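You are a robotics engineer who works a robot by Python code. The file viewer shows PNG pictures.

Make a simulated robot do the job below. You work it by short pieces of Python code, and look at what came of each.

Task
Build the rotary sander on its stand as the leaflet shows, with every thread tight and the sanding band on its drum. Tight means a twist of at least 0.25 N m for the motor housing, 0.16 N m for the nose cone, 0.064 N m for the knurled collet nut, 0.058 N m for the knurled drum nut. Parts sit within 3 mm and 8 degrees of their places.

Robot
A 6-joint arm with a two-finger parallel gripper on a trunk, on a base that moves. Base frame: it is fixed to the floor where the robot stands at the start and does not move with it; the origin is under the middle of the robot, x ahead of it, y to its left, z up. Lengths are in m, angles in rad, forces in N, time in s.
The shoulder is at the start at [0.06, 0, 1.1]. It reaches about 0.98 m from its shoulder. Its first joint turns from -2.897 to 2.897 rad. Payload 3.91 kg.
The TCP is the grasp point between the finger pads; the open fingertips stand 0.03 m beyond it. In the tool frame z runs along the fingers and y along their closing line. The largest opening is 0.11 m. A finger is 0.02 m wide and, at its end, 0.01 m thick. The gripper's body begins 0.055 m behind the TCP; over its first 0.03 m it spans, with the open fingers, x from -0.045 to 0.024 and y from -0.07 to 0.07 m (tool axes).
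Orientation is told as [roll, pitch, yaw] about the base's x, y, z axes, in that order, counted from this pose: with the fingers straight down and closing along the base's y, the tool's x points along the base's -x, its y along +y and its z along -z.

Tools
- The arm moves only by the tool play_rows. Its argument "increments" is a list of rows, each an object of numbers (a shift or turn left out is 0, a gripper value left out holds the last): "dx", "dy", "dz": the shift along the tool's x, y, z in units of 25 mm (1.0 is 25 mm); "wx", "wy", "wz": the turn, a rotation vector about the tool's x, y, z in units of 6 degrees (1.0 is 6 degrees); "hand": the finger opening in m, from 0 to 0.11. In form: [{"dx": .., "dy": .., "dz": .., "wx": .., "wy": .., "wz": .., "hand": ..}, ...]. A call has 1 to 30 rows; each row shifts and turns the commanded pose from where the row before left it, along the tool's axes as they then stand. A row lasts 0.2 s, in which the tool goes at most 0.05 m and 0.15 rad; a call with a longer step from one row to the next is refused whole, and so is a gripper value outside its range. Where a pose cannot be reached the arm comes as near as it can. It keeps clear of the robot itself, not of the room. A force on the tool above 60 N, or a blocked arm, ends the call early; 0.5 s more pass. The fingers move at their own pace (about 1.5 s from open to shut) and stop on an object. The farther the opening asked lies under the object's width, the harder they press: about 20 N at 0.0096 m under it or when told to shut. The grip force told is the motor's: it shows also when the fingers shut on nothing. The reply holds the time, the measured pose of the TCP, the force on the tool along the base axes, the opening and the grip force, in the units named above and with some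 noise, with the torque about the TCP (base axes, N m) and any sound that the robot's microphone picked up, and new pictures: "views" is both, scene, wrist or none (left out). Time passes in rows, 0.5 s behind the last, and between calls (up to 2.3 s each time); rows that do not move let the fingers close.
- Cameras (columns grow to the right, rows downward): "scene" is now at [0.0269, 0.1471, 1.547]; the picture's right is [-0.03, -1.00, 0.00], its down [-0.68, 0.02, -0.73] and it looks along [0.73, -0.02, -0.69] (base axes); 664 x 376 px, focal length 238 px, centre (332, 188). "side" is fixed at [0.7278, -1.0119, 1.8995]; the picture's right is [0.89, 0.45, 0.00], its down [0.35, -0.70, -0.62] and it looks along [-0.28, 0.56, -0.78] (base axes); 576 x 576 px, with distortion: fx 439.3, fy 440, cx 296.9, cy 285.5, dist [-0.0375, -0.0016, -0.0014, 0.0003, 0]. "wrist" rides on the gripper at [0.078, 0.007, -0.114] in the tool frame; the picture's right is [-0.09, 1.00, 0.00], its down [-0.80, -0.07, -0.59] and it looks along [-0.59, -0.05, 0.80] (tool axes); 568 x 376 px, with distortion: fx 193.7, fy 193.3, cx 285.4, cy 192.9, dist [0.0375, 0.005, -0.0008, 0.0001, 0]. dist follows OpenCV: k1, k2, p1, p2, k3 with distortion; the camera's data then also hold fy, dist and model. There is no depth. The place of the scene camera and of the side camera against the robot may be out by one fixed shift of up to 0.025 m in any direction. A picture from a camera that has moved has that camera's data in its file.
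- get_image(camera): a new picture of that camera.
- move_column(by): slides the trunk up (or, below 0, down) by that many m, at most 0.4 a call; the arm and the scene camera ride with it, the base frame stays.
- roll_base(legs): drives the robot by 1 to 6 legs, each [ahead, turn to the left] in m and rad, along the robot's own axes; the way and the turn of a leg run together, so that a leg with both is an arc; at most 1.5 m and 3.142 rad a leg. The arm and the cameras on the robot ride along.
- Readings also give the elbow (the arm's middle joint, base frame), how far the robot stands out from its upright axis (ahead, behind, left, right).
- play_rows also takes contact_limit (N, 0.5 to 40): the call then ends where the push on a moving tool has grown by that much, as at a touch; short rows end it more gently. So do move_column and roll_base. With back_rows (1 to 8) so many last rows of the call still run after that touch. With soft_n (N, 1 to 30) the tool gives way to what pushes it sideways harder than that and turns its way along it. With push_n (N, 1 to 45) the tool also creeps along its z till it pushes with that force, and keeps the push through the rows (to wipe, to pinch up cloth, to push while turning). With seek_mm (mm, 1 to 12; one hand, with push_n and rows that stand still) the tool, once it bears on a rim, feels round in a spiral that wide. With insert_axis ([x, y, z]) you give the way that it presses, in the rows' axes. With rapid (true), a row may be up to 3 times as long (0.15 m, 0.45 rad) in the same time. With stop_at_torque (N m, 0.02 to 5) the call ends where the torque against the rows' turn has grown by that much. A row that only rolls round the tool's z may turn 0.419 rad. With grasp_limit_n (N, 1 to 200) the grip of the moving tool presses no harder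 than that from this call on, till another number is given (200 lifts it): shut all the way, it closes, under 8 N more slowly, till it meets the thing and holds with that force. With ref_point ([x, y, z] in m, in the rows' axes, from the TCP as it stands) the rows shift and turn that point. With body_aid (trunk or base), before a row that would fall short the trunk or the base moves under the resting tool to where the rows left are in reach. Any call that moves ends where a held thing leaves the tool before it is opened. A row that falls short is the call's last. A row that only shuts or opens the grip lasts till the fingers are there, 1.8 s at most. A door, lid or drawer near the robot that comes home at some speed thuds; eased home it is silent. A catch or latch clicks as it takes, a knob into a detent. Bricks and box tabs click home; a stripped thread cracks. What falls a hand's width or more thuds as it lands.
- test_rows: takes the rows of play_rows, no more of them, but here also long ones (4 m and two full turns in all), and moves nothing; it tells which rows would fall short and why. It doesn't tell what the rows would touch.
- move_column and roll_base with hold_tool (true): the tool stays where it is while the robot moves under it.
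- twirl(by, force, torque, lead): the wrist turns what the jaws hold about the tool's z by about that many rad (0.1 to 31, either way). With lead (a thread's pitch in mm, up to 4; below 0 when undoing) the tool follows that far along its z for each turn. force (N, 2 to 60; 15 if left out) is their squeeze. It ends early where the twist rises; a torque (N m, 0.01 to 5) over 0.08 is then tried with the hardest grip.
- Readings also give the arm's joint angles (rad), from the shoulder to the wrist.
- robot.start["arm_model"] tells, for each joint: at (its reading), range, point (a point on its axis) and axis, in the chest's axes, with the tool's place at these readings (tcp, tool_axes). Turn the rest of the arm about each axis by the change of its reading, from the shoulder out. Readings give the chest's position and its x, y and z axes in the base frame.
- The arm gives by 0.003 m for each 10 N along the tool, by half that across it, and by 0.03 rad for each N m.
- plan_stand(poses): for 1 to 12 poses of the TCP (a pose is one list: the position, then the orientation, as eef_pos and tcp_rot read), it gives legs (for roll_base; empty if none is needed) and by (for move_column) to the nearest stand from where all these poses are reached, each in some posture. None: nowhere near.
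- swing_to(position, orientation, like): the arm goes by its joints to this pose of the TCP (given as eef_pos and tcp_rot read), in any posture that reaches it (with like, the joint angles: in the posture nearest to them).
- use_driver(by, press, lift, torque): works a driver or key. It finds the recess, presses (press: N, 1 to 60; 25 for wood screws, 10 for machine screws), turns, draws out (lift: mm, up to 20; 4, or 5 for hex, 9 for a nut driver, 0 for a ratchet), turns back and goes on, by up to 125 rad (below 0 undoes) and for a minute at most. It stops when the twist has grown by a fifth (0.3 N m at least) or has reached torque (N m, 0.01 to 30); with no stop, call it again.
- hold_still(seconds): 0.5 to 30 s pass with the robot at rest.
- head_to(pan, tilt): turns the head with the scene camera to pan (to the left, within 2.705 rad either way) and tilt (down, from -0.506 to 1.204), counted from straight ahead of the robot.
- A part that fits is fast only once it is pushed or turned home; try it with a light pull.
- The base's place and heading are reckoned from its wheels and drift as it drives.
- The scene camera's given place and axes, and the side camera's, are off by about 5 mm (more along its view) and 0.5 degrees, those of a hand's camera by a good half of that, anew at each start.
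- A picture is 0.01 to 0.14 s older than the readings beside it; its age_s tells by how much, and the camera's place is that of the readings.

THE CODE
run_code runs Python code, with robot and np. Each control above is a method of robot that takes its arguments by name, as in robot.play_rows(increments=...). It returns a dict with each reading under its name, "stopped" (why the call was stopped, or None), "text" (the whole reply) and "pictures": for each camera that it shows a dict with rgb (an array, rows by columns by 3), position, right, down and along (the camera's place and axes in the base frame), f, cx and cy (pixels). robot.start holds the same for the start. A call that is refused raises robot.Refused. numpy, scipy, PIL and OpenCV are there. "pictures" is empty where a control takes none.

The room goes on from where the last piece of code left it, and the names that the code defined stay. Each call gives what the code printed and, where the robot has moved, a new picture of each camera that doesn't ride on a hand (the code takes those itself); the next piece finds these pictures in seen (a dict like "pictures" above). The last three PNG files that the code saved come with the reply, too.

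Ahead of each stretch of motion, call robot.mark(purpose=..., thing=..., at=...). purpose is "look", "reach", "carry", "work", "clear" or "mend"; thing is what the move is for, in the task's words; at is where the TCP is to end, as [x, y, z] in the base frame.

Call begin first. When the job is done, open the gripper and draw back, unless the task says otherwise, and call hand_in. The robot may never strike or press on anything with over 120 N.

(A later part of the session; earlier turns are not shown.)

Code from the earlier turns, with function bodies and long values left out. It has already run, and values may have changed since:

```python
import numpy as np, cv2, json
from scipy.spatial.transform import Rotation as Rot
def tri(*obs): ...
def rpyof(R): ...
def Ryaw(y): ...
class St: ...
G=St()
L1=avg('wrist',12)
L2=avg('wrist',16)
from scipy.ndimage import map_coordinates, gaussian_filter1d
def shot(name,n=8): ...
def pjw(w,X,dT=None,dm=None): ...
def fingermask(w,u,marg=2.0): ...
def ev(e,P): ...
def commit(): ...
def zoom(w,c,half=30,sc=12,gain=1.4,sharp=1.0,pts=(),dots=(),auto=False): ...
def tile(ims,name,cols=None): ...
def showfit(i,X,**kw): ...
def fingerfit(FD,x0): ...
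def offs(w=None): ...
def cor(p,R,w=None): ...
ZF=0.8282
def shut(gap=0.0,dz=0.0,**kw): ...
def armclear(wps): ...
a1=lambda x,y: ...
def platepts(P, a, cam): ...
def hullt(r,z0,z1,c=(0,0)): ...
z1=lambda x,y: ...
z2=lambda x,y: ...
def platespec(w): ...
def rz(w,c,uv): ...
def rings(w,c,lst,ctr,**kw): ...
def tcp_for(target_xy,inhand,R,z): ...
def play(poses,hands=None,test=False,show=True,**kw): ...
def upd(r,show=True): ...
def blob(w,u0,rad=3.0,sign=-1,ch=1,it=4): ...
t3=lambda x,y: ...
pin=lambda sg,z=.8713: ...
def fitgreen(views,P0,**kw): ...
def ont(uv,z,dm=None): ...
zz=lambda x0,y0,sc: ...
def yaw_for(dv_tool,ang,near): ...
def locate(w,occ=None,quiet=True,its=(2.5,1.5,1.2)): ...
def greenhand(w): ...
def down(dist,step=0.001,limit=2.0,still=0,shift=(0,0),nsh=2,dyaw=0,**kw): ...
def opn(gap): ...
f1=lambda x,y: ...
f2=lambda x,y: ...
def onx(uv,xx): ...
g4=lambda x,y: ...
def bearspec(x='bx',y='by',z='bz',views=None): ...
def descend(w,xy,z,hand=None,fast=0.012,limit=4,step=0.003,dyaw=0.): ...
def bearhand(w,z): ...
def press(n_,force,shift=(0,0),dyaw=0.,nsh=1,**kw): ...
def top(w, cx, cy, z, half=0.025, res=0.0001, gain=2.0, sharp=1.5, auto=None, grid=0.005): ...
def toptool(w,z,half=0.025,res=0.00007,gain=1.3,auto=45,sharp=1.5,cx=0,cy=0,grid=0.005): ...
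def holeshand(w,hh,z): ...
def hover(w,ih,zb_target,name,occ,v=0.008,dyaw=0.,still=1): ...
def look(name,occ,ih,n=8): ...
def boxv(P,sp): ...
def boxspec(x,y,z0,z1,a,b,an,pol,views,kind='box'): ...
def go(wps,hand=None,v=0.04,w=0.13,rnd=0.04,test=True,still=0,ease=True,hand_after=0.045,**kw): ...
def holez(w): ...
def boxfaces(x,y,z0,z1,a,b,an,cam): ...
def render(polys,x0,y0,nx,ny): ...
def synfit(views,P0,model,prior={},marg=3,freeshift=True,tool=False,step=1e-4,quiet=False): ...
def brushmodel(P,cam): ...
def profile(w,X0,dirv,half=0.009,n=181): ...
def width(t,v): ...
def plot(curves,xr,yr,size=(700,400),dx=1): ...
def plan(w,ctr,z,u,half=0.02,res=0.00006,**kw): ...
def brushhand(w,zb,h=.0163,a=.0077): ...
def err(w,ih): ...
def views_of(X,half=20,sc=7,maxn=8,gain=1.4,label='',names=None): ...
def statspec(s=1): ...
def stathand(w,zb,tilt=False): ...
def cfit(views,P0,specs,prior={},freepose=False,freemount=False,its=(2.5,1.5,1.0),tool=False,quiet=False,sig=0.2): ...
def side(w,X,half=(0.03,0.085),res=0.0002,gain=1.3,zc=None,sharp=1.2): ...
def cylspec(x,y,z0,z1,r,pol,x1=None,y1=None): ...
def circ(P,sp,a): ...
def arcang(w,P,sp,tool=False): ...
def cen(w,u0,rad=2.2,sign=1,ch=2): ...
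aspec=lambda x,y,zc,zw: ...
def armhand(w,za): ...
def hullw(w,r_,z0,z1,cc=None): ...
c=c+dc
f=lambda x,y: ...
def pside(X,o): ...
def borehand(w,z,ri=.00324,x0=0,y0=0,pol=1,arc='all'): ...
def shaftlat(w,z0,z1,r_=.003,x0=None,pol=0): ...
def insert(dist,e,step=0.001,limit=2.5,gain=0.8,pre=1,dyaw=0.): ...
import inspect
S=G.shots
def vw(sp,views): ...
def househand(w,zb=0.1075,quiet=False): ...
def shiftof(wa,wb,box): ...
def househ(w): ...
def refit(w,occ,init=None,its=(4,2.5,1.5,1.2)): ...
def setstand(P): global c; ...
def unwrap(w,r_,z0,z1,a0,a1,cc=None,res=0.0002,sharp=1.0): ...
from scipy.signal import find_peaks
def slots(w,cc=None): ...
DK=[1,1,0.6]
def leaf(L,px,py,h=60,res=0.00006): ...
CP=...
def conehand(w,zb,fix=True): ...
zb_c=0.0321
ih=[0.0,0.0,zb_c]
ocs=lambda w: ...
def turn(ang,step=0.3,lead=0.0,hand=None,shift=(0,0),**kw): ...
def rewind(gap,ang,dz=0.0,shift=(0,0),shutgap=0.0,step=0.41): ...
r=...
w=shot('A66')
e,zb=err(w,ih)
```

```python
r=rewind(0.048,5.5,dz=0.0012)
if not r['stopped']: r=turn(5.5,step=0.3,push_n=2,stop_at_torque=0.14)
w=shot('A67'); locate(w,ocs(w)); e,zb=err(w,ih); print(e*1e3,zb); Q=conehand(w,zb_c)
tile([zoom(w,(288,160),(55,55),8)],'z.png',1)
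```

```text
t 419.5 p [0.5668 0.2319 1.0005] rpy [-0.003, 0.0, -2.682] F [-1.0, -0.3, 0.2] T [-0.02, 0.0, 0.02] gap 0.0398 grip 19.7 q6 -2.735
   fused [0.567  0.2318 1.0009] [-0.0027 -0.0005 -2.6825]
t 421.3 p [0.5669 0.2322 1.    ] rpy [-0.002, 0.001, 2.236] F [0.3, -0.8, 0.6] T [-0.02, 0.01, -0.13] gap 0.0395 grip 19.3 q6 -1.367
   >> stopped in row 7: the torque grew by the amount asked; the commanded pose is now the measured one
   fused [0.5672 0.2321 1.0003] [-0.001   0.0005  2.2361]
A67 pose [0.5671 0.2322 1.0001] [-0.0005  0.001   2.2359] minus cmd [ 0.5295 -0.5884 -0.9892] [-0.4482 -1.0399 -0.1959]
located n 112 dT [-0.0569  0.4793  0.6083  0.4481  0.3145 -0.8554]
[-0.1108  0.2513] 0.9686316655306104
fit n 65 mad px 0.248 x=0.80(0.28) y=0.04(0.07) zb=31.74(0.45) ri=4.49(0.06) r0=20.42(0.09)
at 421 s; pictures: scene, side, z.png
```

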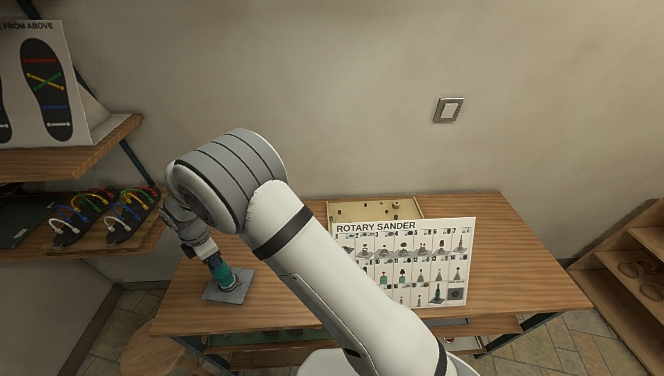

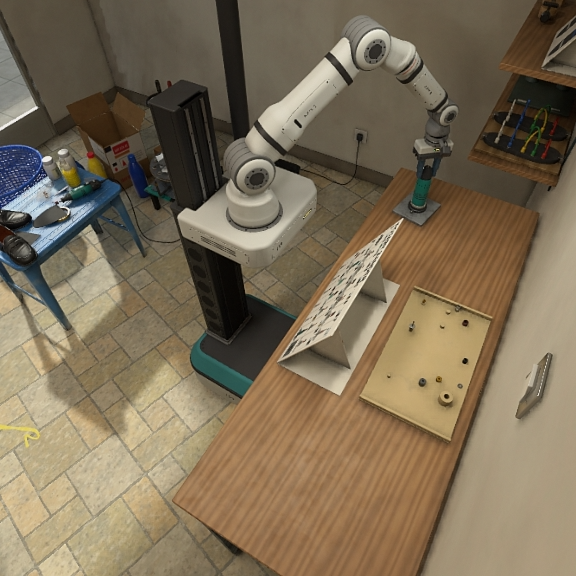

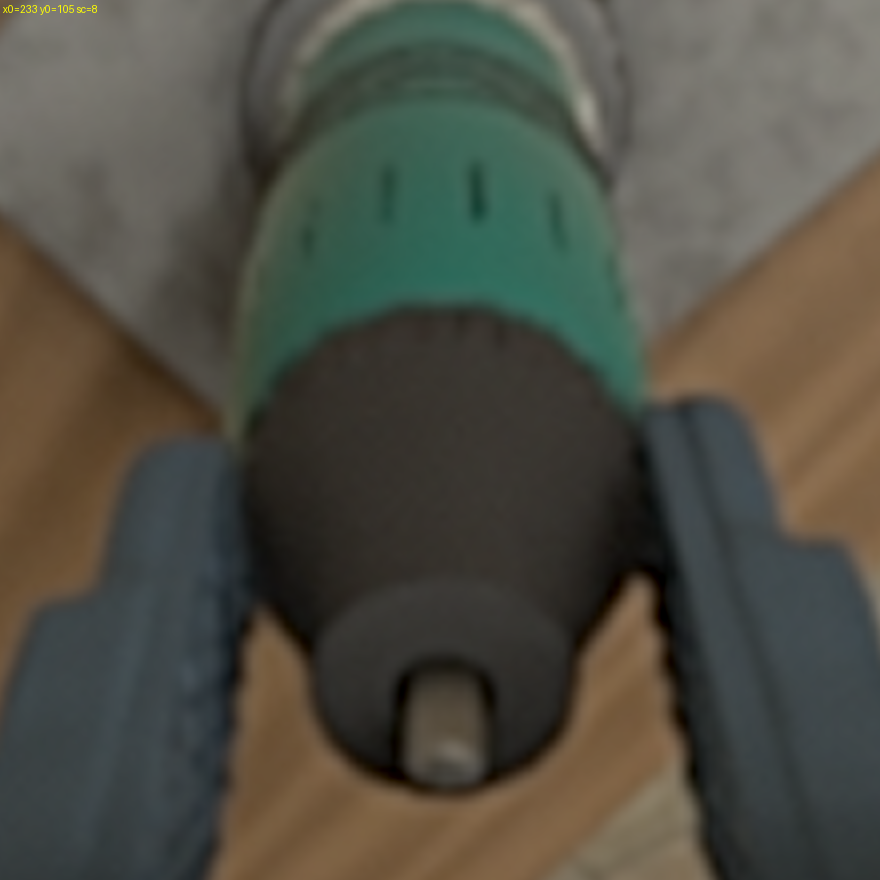

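```python
w0=w
r=turn(0.15,step=0.015)
w=shot('A68'); P=refit(w,ocs(w))
def ribs(w,r_=0.0205,z0=0.971,z1=0.976):
    az=np.arctan2(w['position'][1]-c[1],w['position'][0]-c[0])%(2*np.pi)
    an,a=unwrap(w,r_,z0,z1,az-0.7,az+0.7,res=0.0001); v=np.log(a.sum(2).mean(0)); v=gaussian_filter1d(v,15)-gaussian_filter1d(v,2)
    k,_=find_peaks(v,height=0.008,distance=15); return np.round(an[k],3),np.round(v[k],2)
print(ribs(w0),ribs(w),slots(w0),slots(w),sep='\n')
tile([zoom(v,(288,150),(35,25),12,gain=2.2) for v in (w0,w)],'z.png',2)
```

```text
t 423.4 p [0.5663 0.2327 1.0014] rpy [-0.003, 0.001, 2.096] F [0.0, -0.8, 0.4] T [0.01, -0.03, 0.23] gap 0.0395 grip 19.2 q6 -1.225
   fused [0.5669 0.2323 1.0012] [-0.0025  0.0001  2.0949]
A68 pose [0.5668 0.2323 1.001 ] [-0.0023  0.0001  2.0951] minus cmd [ 0.2357 -0.4371 -0.0856] [ 1.0186 -2.0279  9.0272]
fit n 111 mad px 0.212 sx=566.51(0.07) sy=232.04(0.06) psi=-243.65(1.30)
(array([4.724, 5.031, 5.212, 5.377, 5.602, 5.792]), array([0.03, 0.14, 0.14, 0.06, 0.04, 0.04], dtype=float32))
(array([4.542, 4.869, 5.045, 5.22 , 5.469, 5.63 , 5.811]), array([0.05, 0.08, 0.15, 0.13, 0.03, 0.05, 0.04], dtype=float32))
(array([4.733, 5.128, 5.531, 5.926]), array([0.06, 0.07, 0.07, 0.05], dtype=float32))
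(array([4.305, 4.701, 5.112, 5.515, 5.919]), array([0.03, 0.07, 0.09, 0.08, 0.04], dtype=float32))
at 423 s; pictures: scene, side, z.png
```

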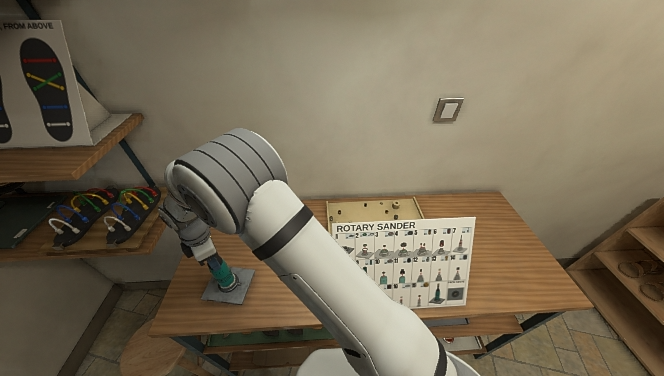

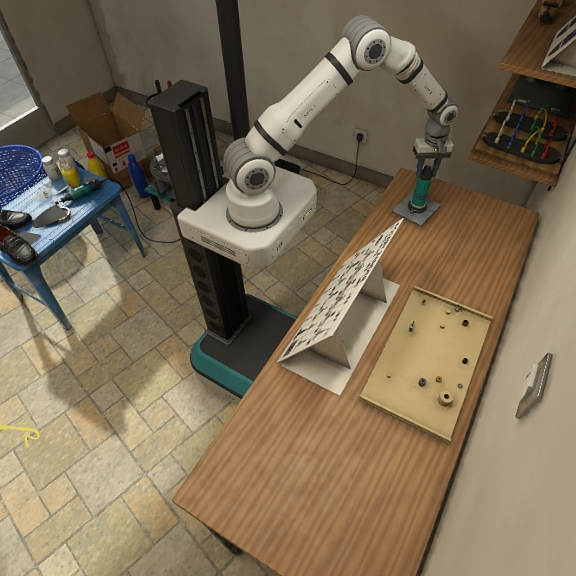

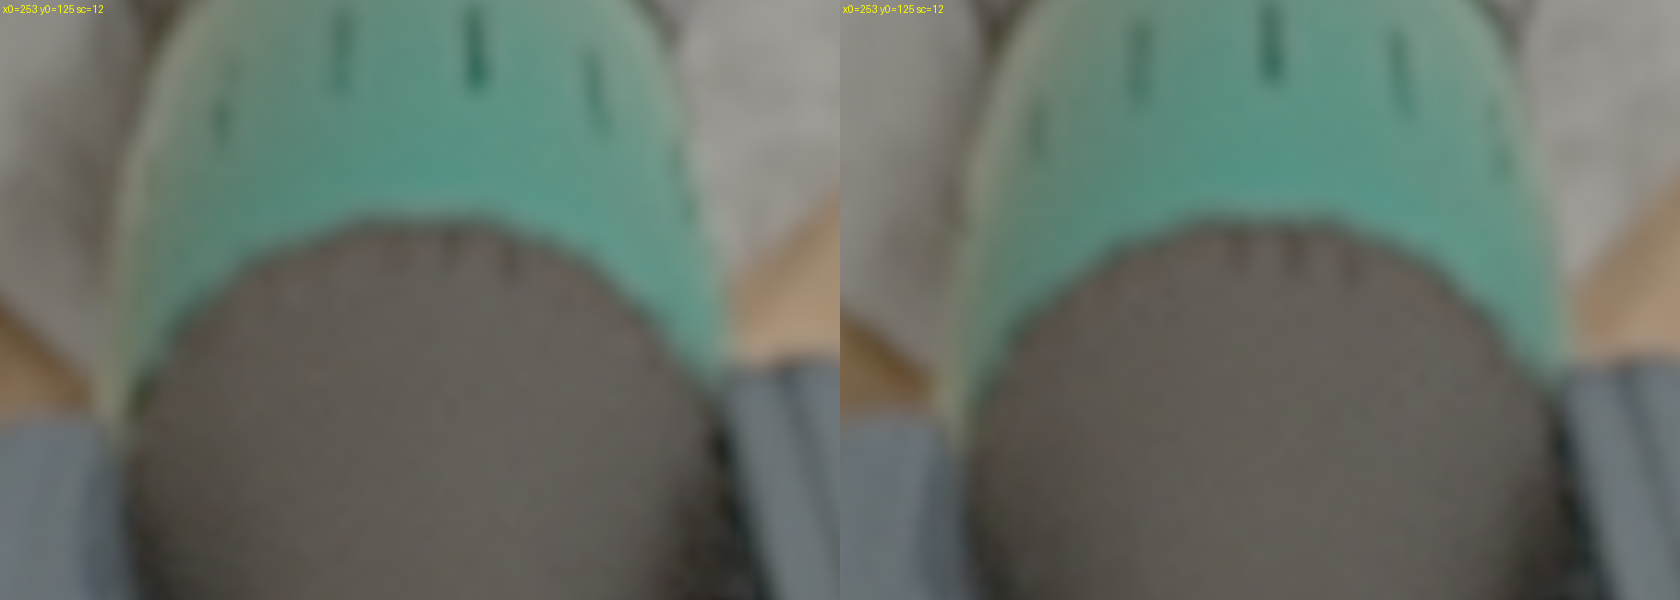

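```python
robot.mark(purpose="clear", thing="nose cone", at=[c[0],c[1],1.06])
opn(0.050)
w=shot('A69'); locate(w,[hullw(w,0.031,0.84,0.975),hullw(w,0.021,0.97,1.005)])
Q=cfit([w],dict(x=c[0],y=c[1],zt=1.0045,ri=CP['ri'],r0=CP['r0'],rt=CP['rt']),[('x','y','zt','rt','far',DK),('x','y',f"zt-{CP['zt']-ZF}",'r0','near',[0,1,1])],prior=dict(x=2e-4,y=2e-4,ri=0,r0=1e-4,rt=1e-4),its=(3,2,1.5))
s=shaftlat(w,1.005,1.012)
tile([zoom(w,(288,180),(35,35),10,gain=1.8)],'z.png',1)
Xs=[0.806,-0.144,0.84]
tile(views_of(Xs,half=18,sc=10,maxn=8),'a.png',4)
tile([leaf(L2,1008,452,32),leaf(L1,945,585,32),leaf(L1,1132,640,32),leaf(L2,1193,452,32),leaf(L1,1190,462,32),leaf(L1,1132,590,32),leaf(L1,1378,458,32),leaf(L1,1318,590,32),leaf(L1,1318,645,32),leaf(L1,262,748,32),leaf(L1,204,870,32),leaf(L1,390,912,32)],'b.png',4)
```

```text
t 424.1 p [0.5664 0.2328 1.0011] rpy [-0.003, 0.001, 2.085] F [-0.05, -0.02, 0.08] T [0.01, -0.01, 0.0] gap 0.0498 grip 0.1 q6 -1.216
   fused [0.5672 0.2325 1.0007] [-0.0024  0.0001  2.0851]
A69 pose [0.567  0.2326 1.0004] [-0.0019  0.0003  2.0851] minus cmd [ 0.5215 -0.1259 -0.6799] [ 0.6539 -1.7728 -0.9613]
located n 111 dT [ 0.1495  0.1289  0.1555 -0.1346  0.138  -0.4941]
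fit n 74 mad px 0.156 x=567.26(0.09) y=232.29(0.14) zt=1004.85(0.27) r0=20.46(0.08) rt=11.64(0.09)
fit n 9 mad px 0.07 s=0.01(0.08) r=2.78(0.08)
at 424 s; pictures: scene, side, z.png, a.png, b.png
```

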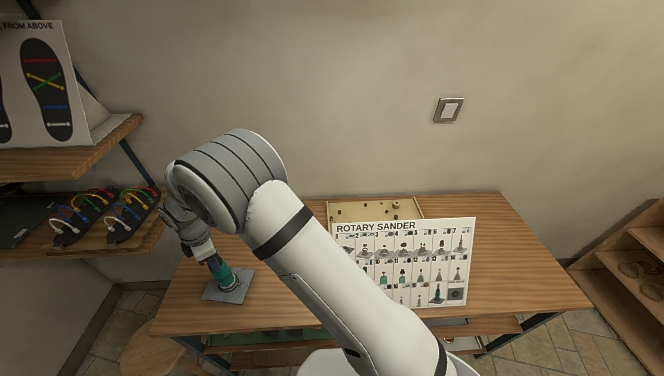

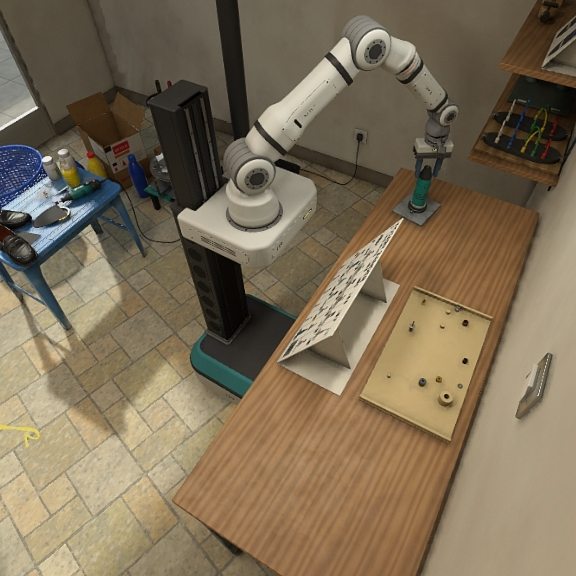

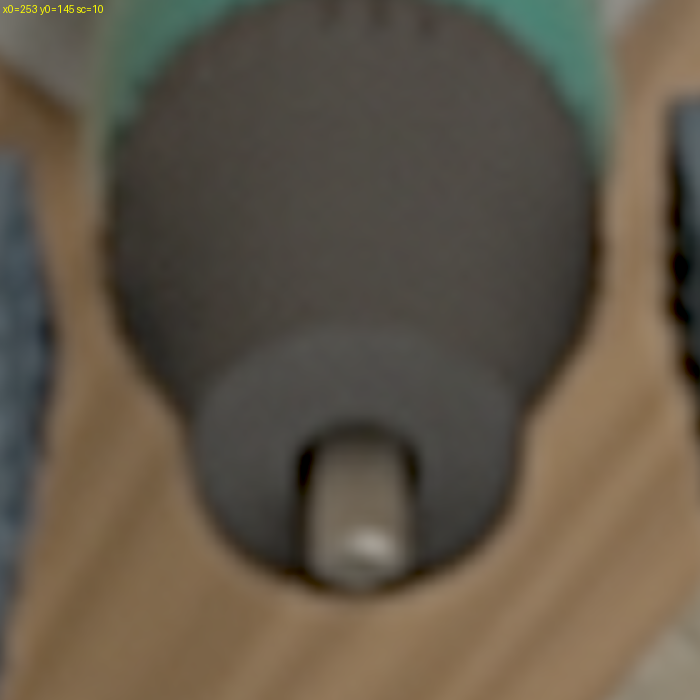

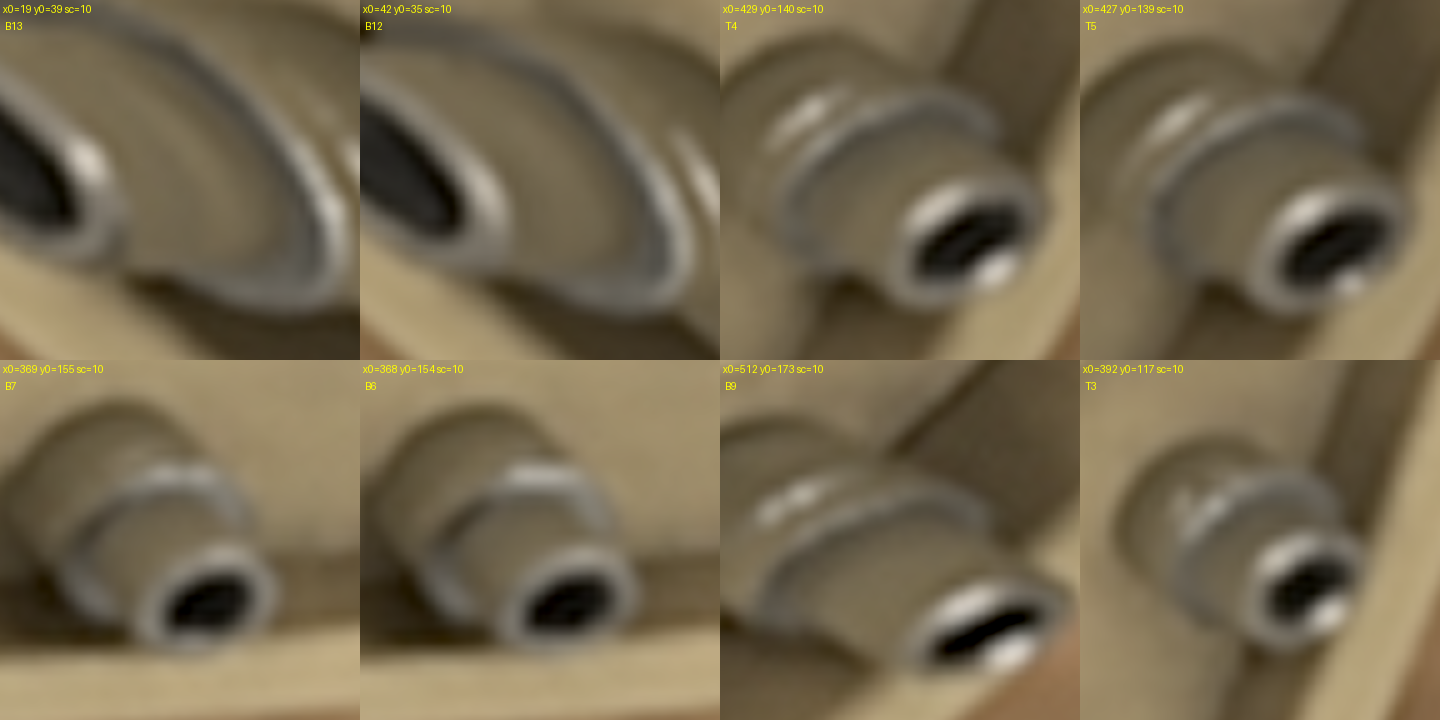

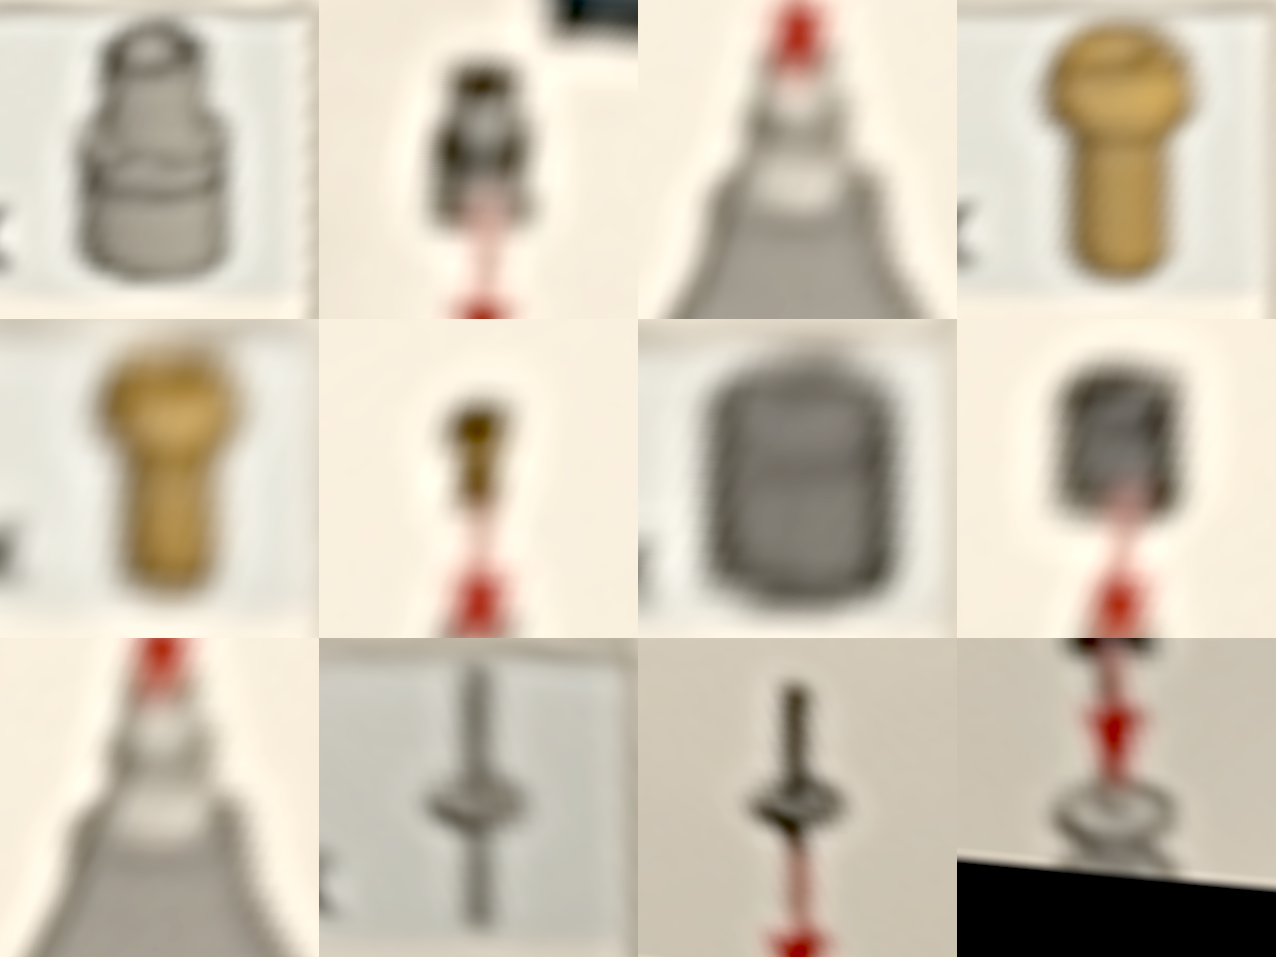

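```python
nm=['T3','T4','T5','B7','B6','B5','B1','B2','B3','B4']
# first: triangulate the dark bore
pts=[(S['T4'],(429+252/10,140+242/10)),(S['B7'],(369+208/10,155+242/10)),(S['T3'],(392+225/10,117+228/10))]
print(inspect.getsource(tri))
X=tri([p_[0] for p_ in pts],[np.array(p_[1])-.5 for p_ in pts]); print(X)
```

```text
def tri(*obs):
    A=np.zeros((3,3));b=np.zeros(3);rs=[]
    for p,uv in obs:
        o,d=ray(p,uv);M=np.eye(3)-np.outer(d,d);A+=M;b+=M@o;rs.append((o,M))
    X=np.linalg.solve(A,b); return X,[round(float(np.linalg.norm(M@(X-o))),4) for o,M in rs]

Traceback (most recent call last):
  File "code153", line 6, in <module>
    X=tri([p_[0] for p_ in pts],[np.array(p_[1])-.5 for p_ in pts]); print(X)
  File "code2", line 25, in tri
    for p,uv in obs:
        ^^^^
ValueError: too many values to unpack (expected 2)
at 424 s; pictures: none, as the robot has not moved
```

```python
X,res=tri(*[(a,np.array(b)-.5) for a,b in pts]); print(X,res)
sv_=[S[k] for k in ['T3','T4','T5','B7','B6','B5','B1','B2','B4']]
for v in sv_: print(pjw(v,X)[0],end=' ')
KP=cfit(sv_,dict(x=X[0],y=X[1],zt=X[2],ri=.003,r0=.0072),[('x','y','zt','ri','all',1),('x','y',ZF,'r0','near',1)],freepose=True,its=(2.5,2,1.5))
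tile([showfit(i,[KP['x'],KP['y'],.84],half=22,sc=9) for i in range(9)],'z.png',5); commit()
tile([side(S[k],[KP['x'],KP['y'],.84],half=(0.018,0.025),res=0.0001) for k in ['T3','T4','B7','B9','B12']],'a.png',5)
tile([top(S[k],KP['x'],KP['y'],0.8415,half=0.03,res=0.00012,gain=1.3) for k in ['T3','B5','B1']],'b.png',3)
```

```text
[ 0.8071 -0.1437  0.8471] [0.0001, 0.0002, 0.0002]
[414.2028 139.351 ] [453.8094 163.6884] [451.5812 162.479 ] [389.2783 178.4256] [388.4406 177.188 ] [370.0045 165.0946] [313.1272 209.1275] [315.2968 220.109 ] [321.0438 227.6013] fit n 194 mad px 0.178 x=807.12(0.18) y=-144.07(0.20) zt=848.11(0.20) ri=3.14(0.03) r0=7.30(0.14)
at 424 s; pictures: z.png, a.png, b.png
```

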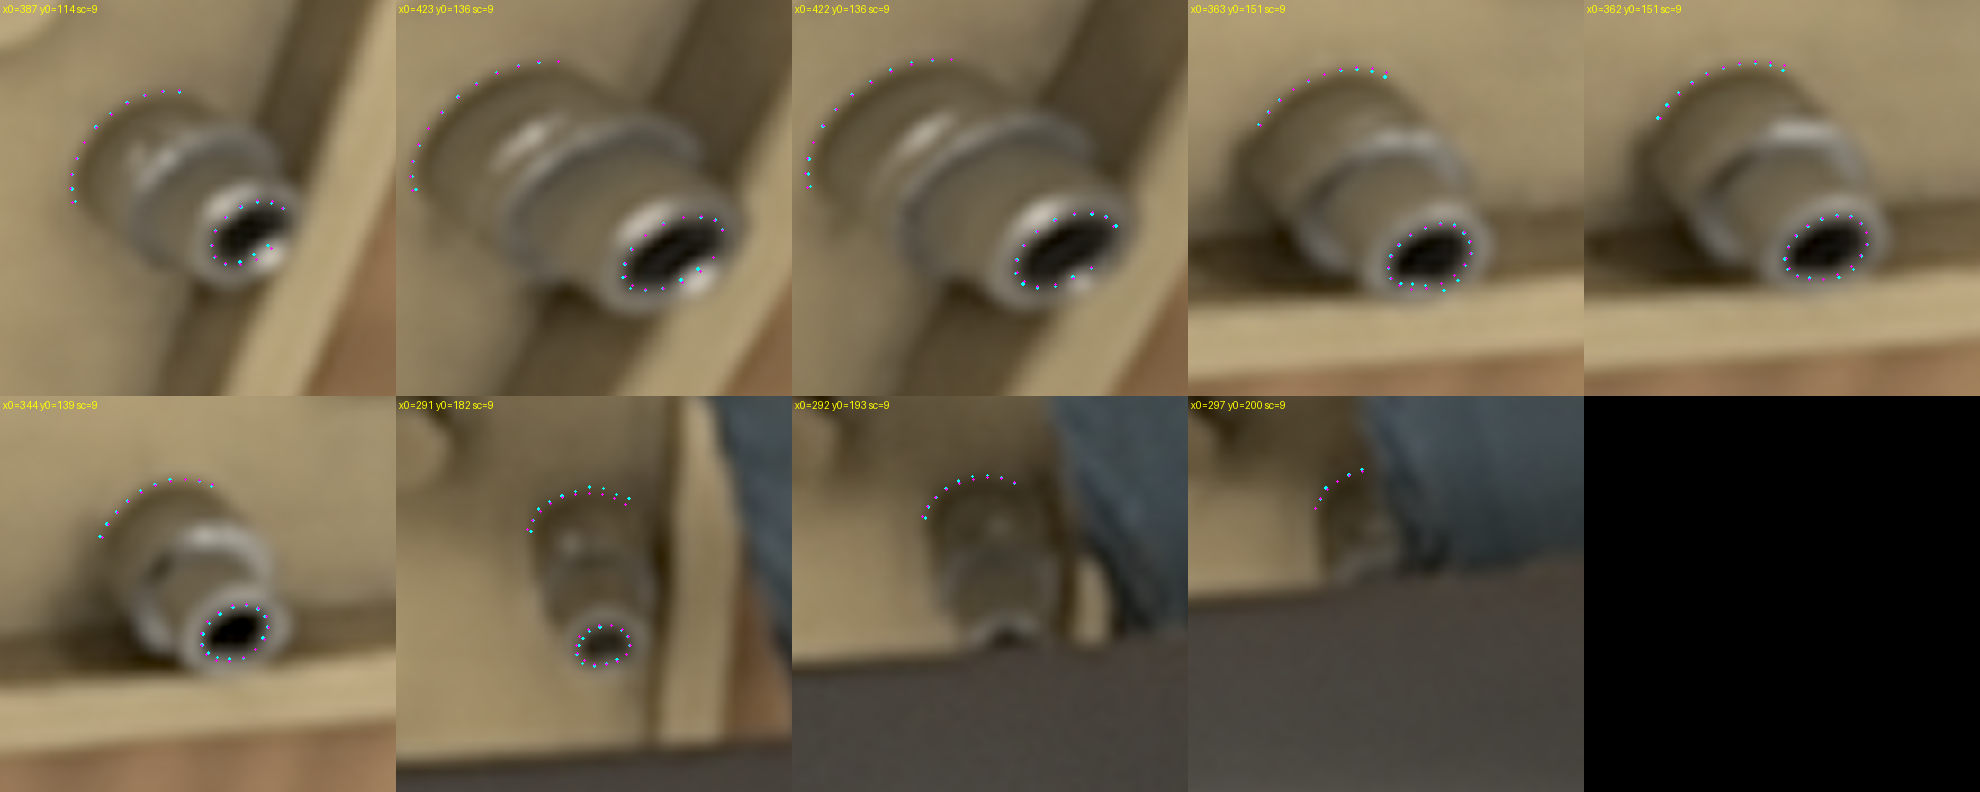

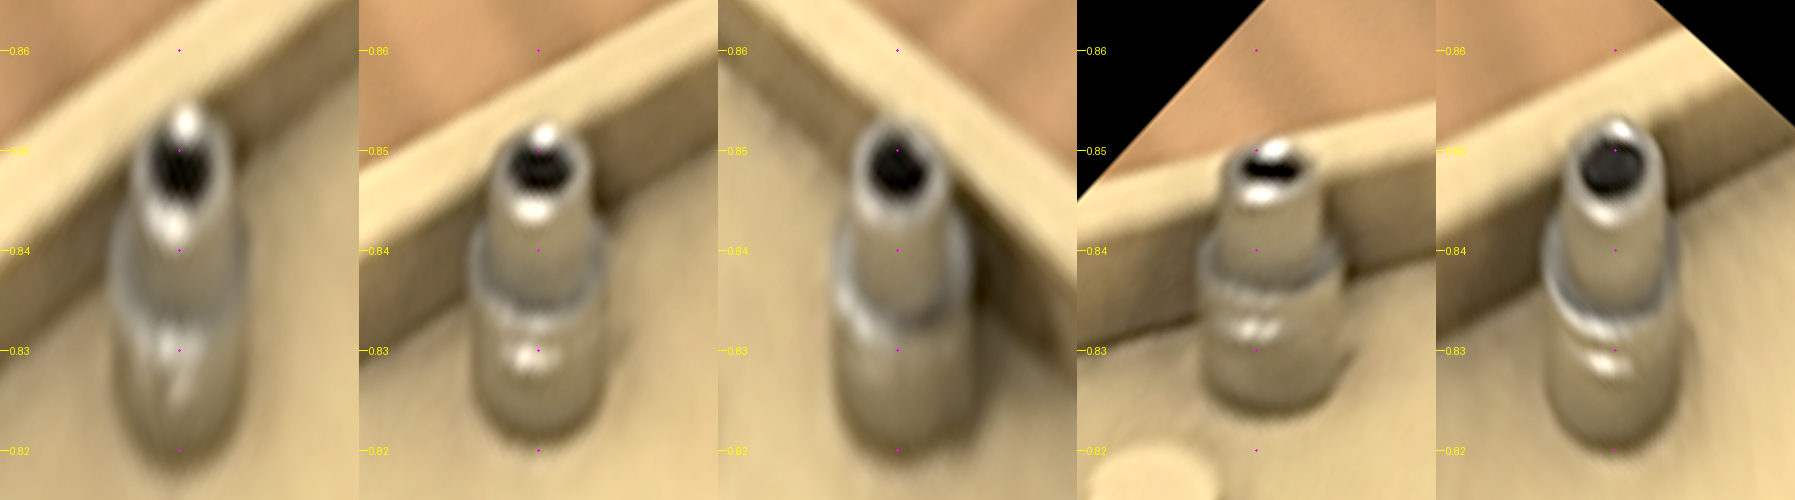

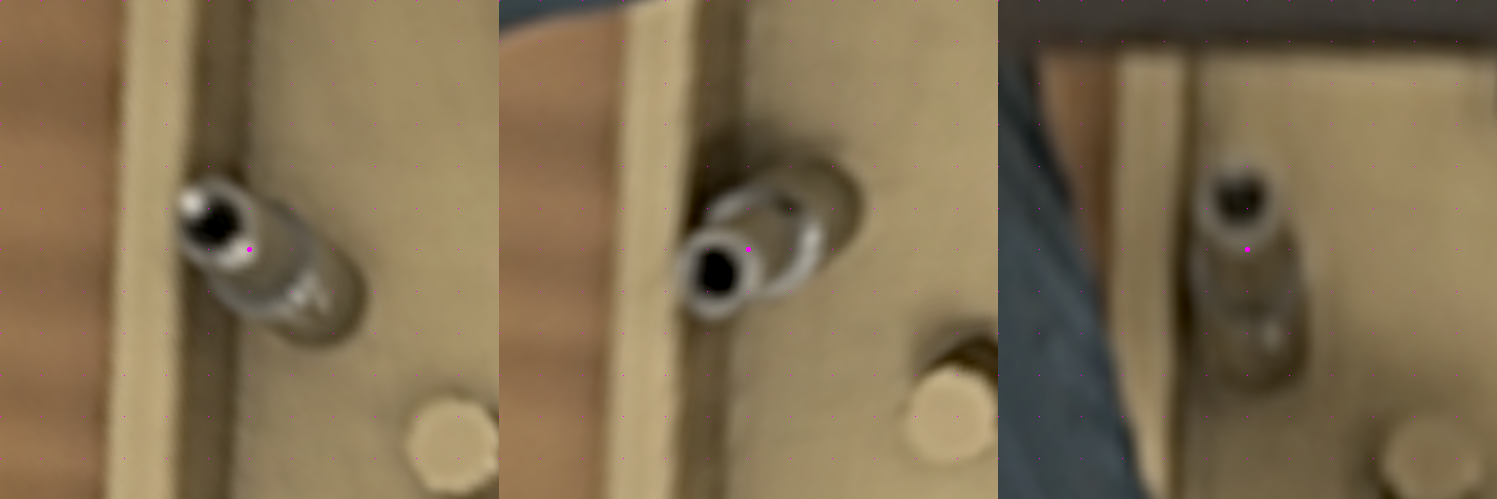

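```python
yk=1.516; off=Ryaw(yk)@np.array([0.003,0,0]); print(off)
gx,gy=KP['x']+off[0],KP['y']+off[1]
robot.mark(purpose="reach", thing="spindle", at=[gx,gy,0.8705])
p=G.C[:3,3].copy(); ynow=rpyof(G.C[:3,:3])[2]
wps=[(np.array([p[0],p[1],1.07]),Ryaw(ynow)),(np.array([0.72,0.04,1.04]),Ryaw(1.8)),(np.array([gx-0.002,gy+0.005,0.935]),Ryaw(yk)),(np.array([gx-0.0015,gy,0.890]),Ryaw(yk))]
armclear(wps)
r=go(wps,hand=0.019,rnd=0.03,still=1,hand_after=0.07)
w=shot('B31')
sv2_=sv_[:6]+[w]
KP=cfit(sv2_,KP,[('x','y','zt','ri','all',1),('x','y',ZF,'r0','near',1)],freepose=True,its=(3,2,1.5))
tile([showfit(len(sv2_)-1,[KP['x'],KP['y'],.85],half=(55,45),sc=9)],'z.png',1); commit(); print(w['T'][0])
tile([top(w,KP['x'],KP['y'],0.8405,half=0.03,res=0.0001,gain=1.3)],'b.png',1)
```

```text
[-0.0002 -0.003   0.    ]
arm axis clear 0.174 camera/body clear 0.133
t 428.0 p [ 0.8051 -0.1465  0.8893] rpy [0.0, -0.001, 1.522] F [-0.4, 0.5, -0.4] T [-0.04, -0.01, 0.01] gap 0.0186 grip 0.0 q6 -1.4
   fused [ 0.806  -0.1472  0.8903] [-0.001  -0.0019  1.5203]
B31 pose [ 0.8057 -0.1471  0.8904] [-0.0006 -0.0017  1.5204] minus cmd [ 0.2415 -0.0404  0.3552] [ 1.644  -0.7031  4.4336]
fit n 182 mad px 0.169 x=807.35(0.19) y=-144.35(0.23) zt=848.41(0.19) ri=3.13(0.03) r0=7.00(0.13)
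[ 0.8056 -0.1472  0.8905]
at 428 s; pictures: scene, side, z.png, b.png
```

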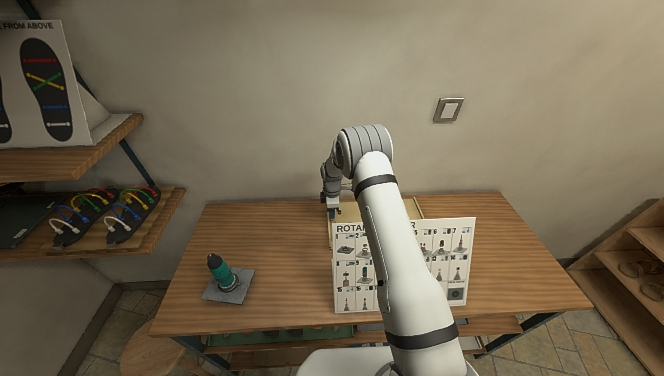

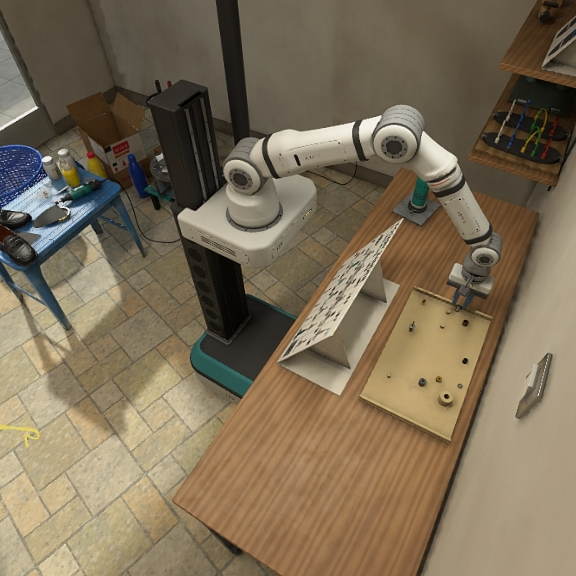

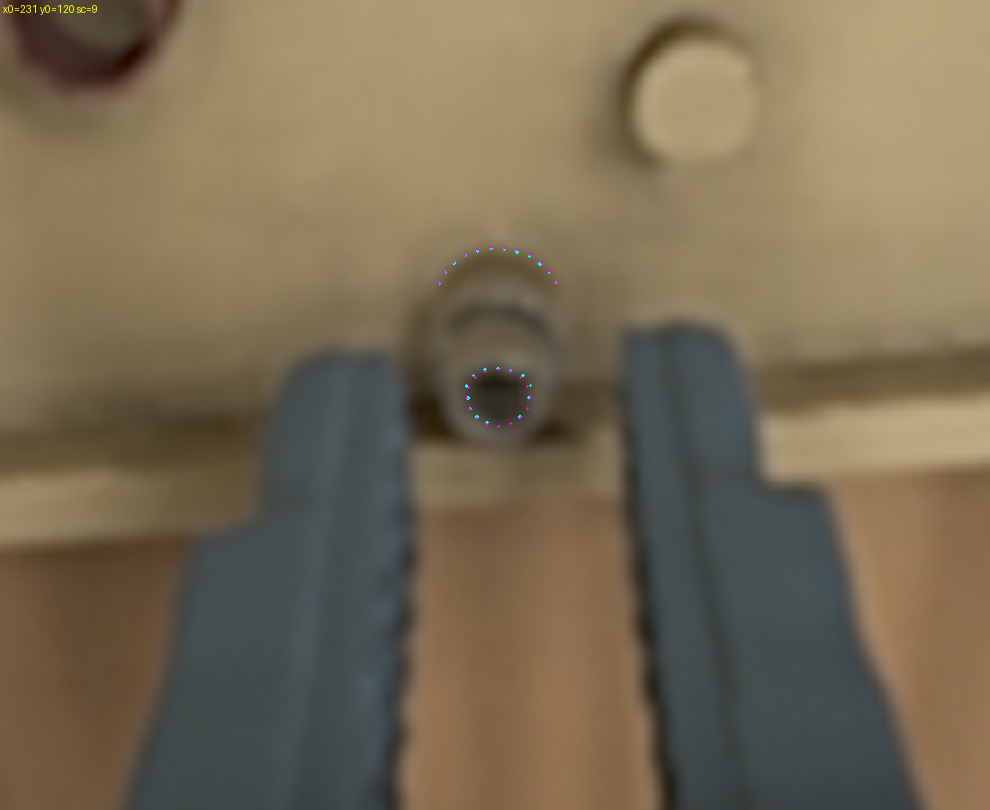

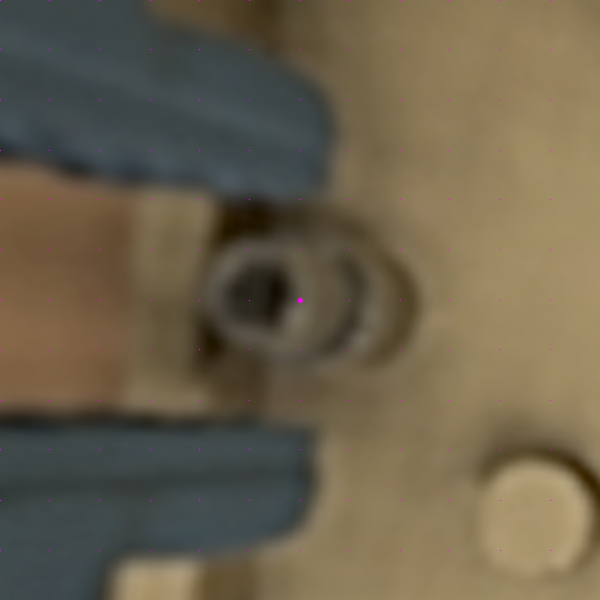

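```python
gx,gy=KP['x']+off[0],KP['y']+off[1]
r=descend(w,(gx-0.0005,gy),0.8705,step=0.003,limit=3)
w=shot('B32',6)
hk=KP['zt']-ZF
def spinhand(w,zb,x0=-0.003):
    return cfit([w],dict(x=x0,y=0.,zb=zb,ri=KP['ri'],r0=KP['r0']),[('x','y',f'zb-{hk}','ri','all',1),('x','y','zb','r0','near',1)],prior=dict(zb=0.0005,ri=1e-4,r0=2e-4),tool=True,its=(3,2,1.5))
Q=spinhand(w,w['T'][0][2]-ZF); print(w['T'][1].T@(np.array([KP['x'],KP['y'],ZF])-w['T'][0])*1e3)
tile([showfit(0,[0,0,.03],half=(30,25),sc=12)],'z.png',1)
```

```text
t 429.7 p [ 0.8084 -0.1473  0.8691] rpy [0.0, -0.001, 1.522] F [-0.2, 0.9, -0.3] T [-0.01, 0.01, 0.02] gap 0.0186 grip 0.0 q6 -1.401
   fused [ 0.8083 -0.1478  0.8693] [ 0.0002 -0.0018  1.5203]
B32 pose [ 0.8084 -0.1477  0.8694] [ 0.0009 -0.0019  1.5201] minus cmd [ 1.8109 -0.4059 -0.5373] [1.9891 0.7958 4.1262]
fit n 29 mad px 0.339 x=-3.21(0.31) y=0.76(0.13) zb=41.25(0.49) ri=3.12(0.08) r0=6.97(0.13)
[-3.1748  1.1598 41.2548]
at 430 s; pictures: scene, side, z.png
```

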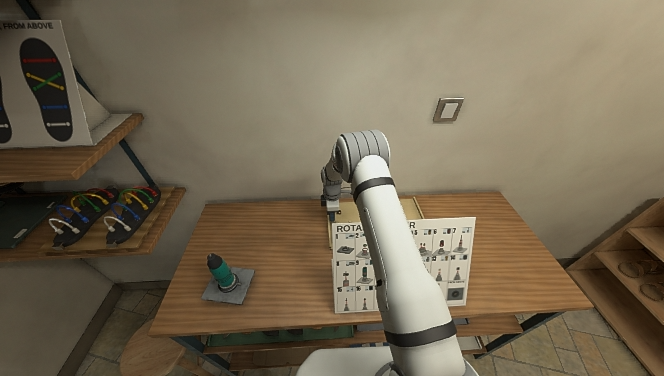

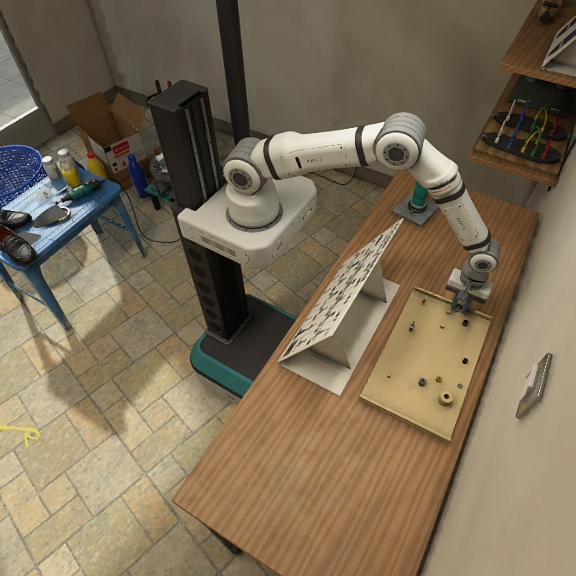

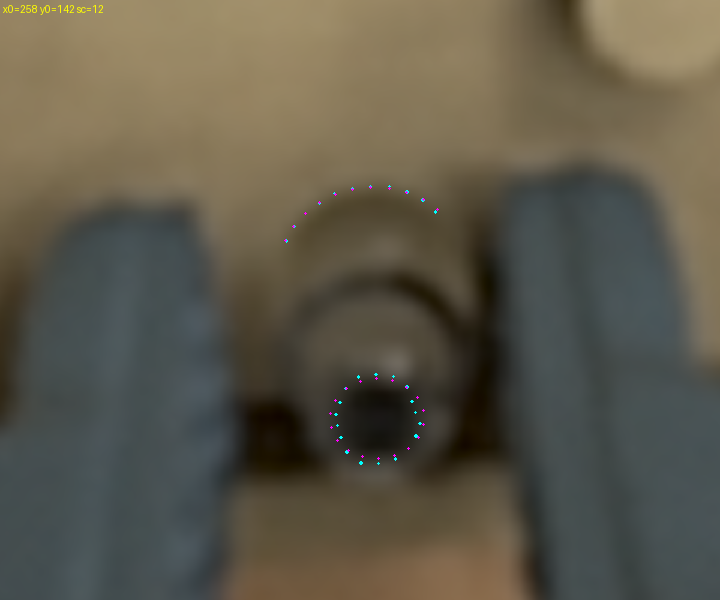

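```python
sh=w['T'][1]@np.array([0,0.0007,0]); sh[2]=0.0015
p=G.C[:3,3]+sh; R=G.C[:3,:3].copy()
r=play([(p,R),(p,R),(p,R)],[None,0.0150,0.0])
w=shot('B33'); Q=spinhand(w,w['T'][0][2]-ZF); print(w['T'][1].T@(np.array([KP['x'],KP['y'],ZF])-w['T'][0])*1e3)
tile([showfit(0,[0,0,.03],half=(30,25),sc=12,gain=1.8)],'z.png',1)
```

```text
t 430.8 p [ 0.8069 -0.1472  0.8707] rpy [0.0, -0.002, 1.512] F [-0.08, -0.21, 0.18] T [-0.03, -0.01, -0.01] gap 0.009 grip 20.1 q6 -1.393
   fused [ 0.8069 -0.1475  0.8704] [ 0.0008 -0.0021  1.5121]
B33 pose [ 0.8066 -0.1475  0.8703] [ 0.001  -0.0019  1.512 ] minus cmd [ 0.7057 -0.2825 -1.1381] [ 1.9593  0.9089 -4.0338]
fit n 19 mad px 0.215 x=-3.20(0.33) y=0.14(0.17) zb=42.02(0.49) ri=3.20(0.09) r0=7.10(0.17)
[-3.1124 -0.63   42.1521]
at 431 s; pictures: scene, side, z.png
```

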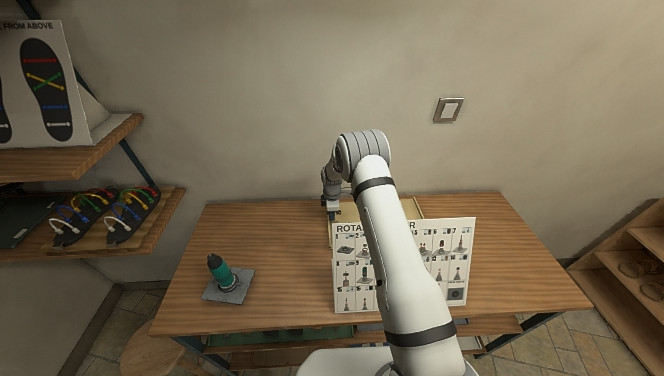

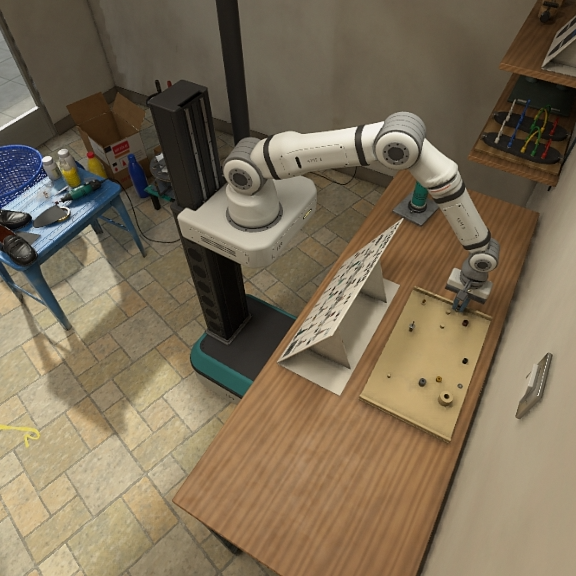

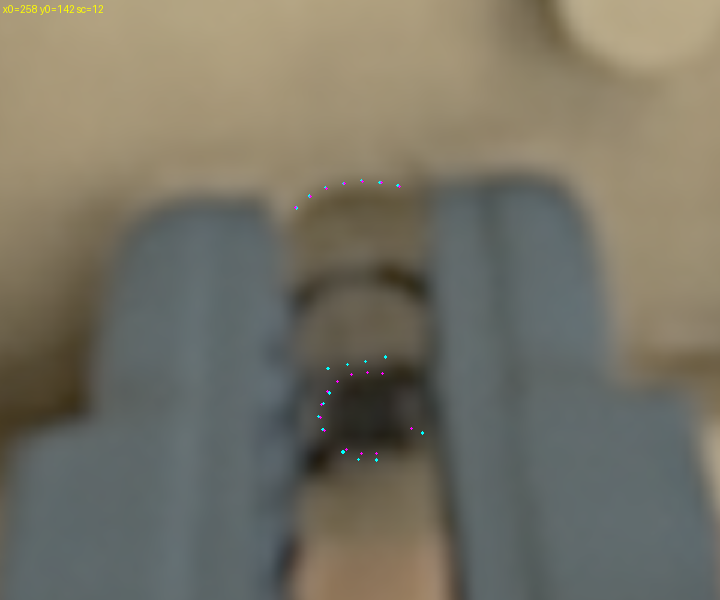

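```python
zb_k=0.042; ih=[-0.0032,0.0,zb_k]; ock=[hullt(0.008,0.02,zb_k,(-0.0032,0))]
ocs=lambda w:[hullw(w,0.031,0.84,0.975),hullw(w,0.021,0.97,1.005)]+ock
R=Ryaw(yk); cc=c+G.tgt-(R@np.array(ih))[:2]-np.array([0.0003,0.0])
robot.mark(purpose="carry", thing="spindle", at=[cc[0],cc[1],1.047])
p=G.C[:3,3].copy()
wps=[(np.array([p[0],p[1],0.94]),R),(np.array([0.70,0.06,1.075]),R),(np.array([cc[0],cc[1],1.095]),R),(np.array([cc[0],cc[1],1.062]),R)]
armclear(wps)
r=go(wps,rnd=0.025,still=1)
w=shot('A70'); locate(w,ocs(w)); e,zb=err(w,ih); print(e*1e3,zb)
def conefit(w,zt=1.0048,sd=1e-4):
    Q=cfit([w],dict(x=c[0],y=c[1],zt=zt,r0=CP['r0'],rt=CP['rt']),[('x','y',f"zt-{CP['zt']-ZF}",'r0','near',[0,1,1])],prior=dict(zt=sd,r0=1e-4,rt=0),its=(3,2,1.5)); return Q
Q=conefit(w)
tile([zoom(w,(288,145),(35,40),11,gain=1.8)],'z.png',1)
```

```text
arm axis clear 0.174 camera/body clear 0.131
t 434.6 p [0.5645 0.2295 1.0615] rpy [0.0, -0.002, 1.512] F [-1.1, 0.4, -0.2] T [0.02, 0.0, -0.03] gap 0.009 grip 19.7 q6 -0.648
   fused [0.5655 0.2292 1.0616] [ 0.0004 -0.0028  1.5117]
A70 pose [0.5651 0.2289 1.0613] [ 0.0006 -0.0023  1.5117] minus cmd [-1.5072 -0.2842 -0.6771] [ 2.2985  0.427  -4.3306]
located n 112 dT [ 0.4875  0.2074  0.9904  0.1508 -0.7091 -0.3205]
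[-1.2927  0.0253] 1.0203213303868492
fit n 31 mad px 0.158 x=566.59(0.12) y=232.46(0.14) zt=1004.80(0.10) r0=20.40(0.10)
at 435 s; pictures: scene, side, z.png
```

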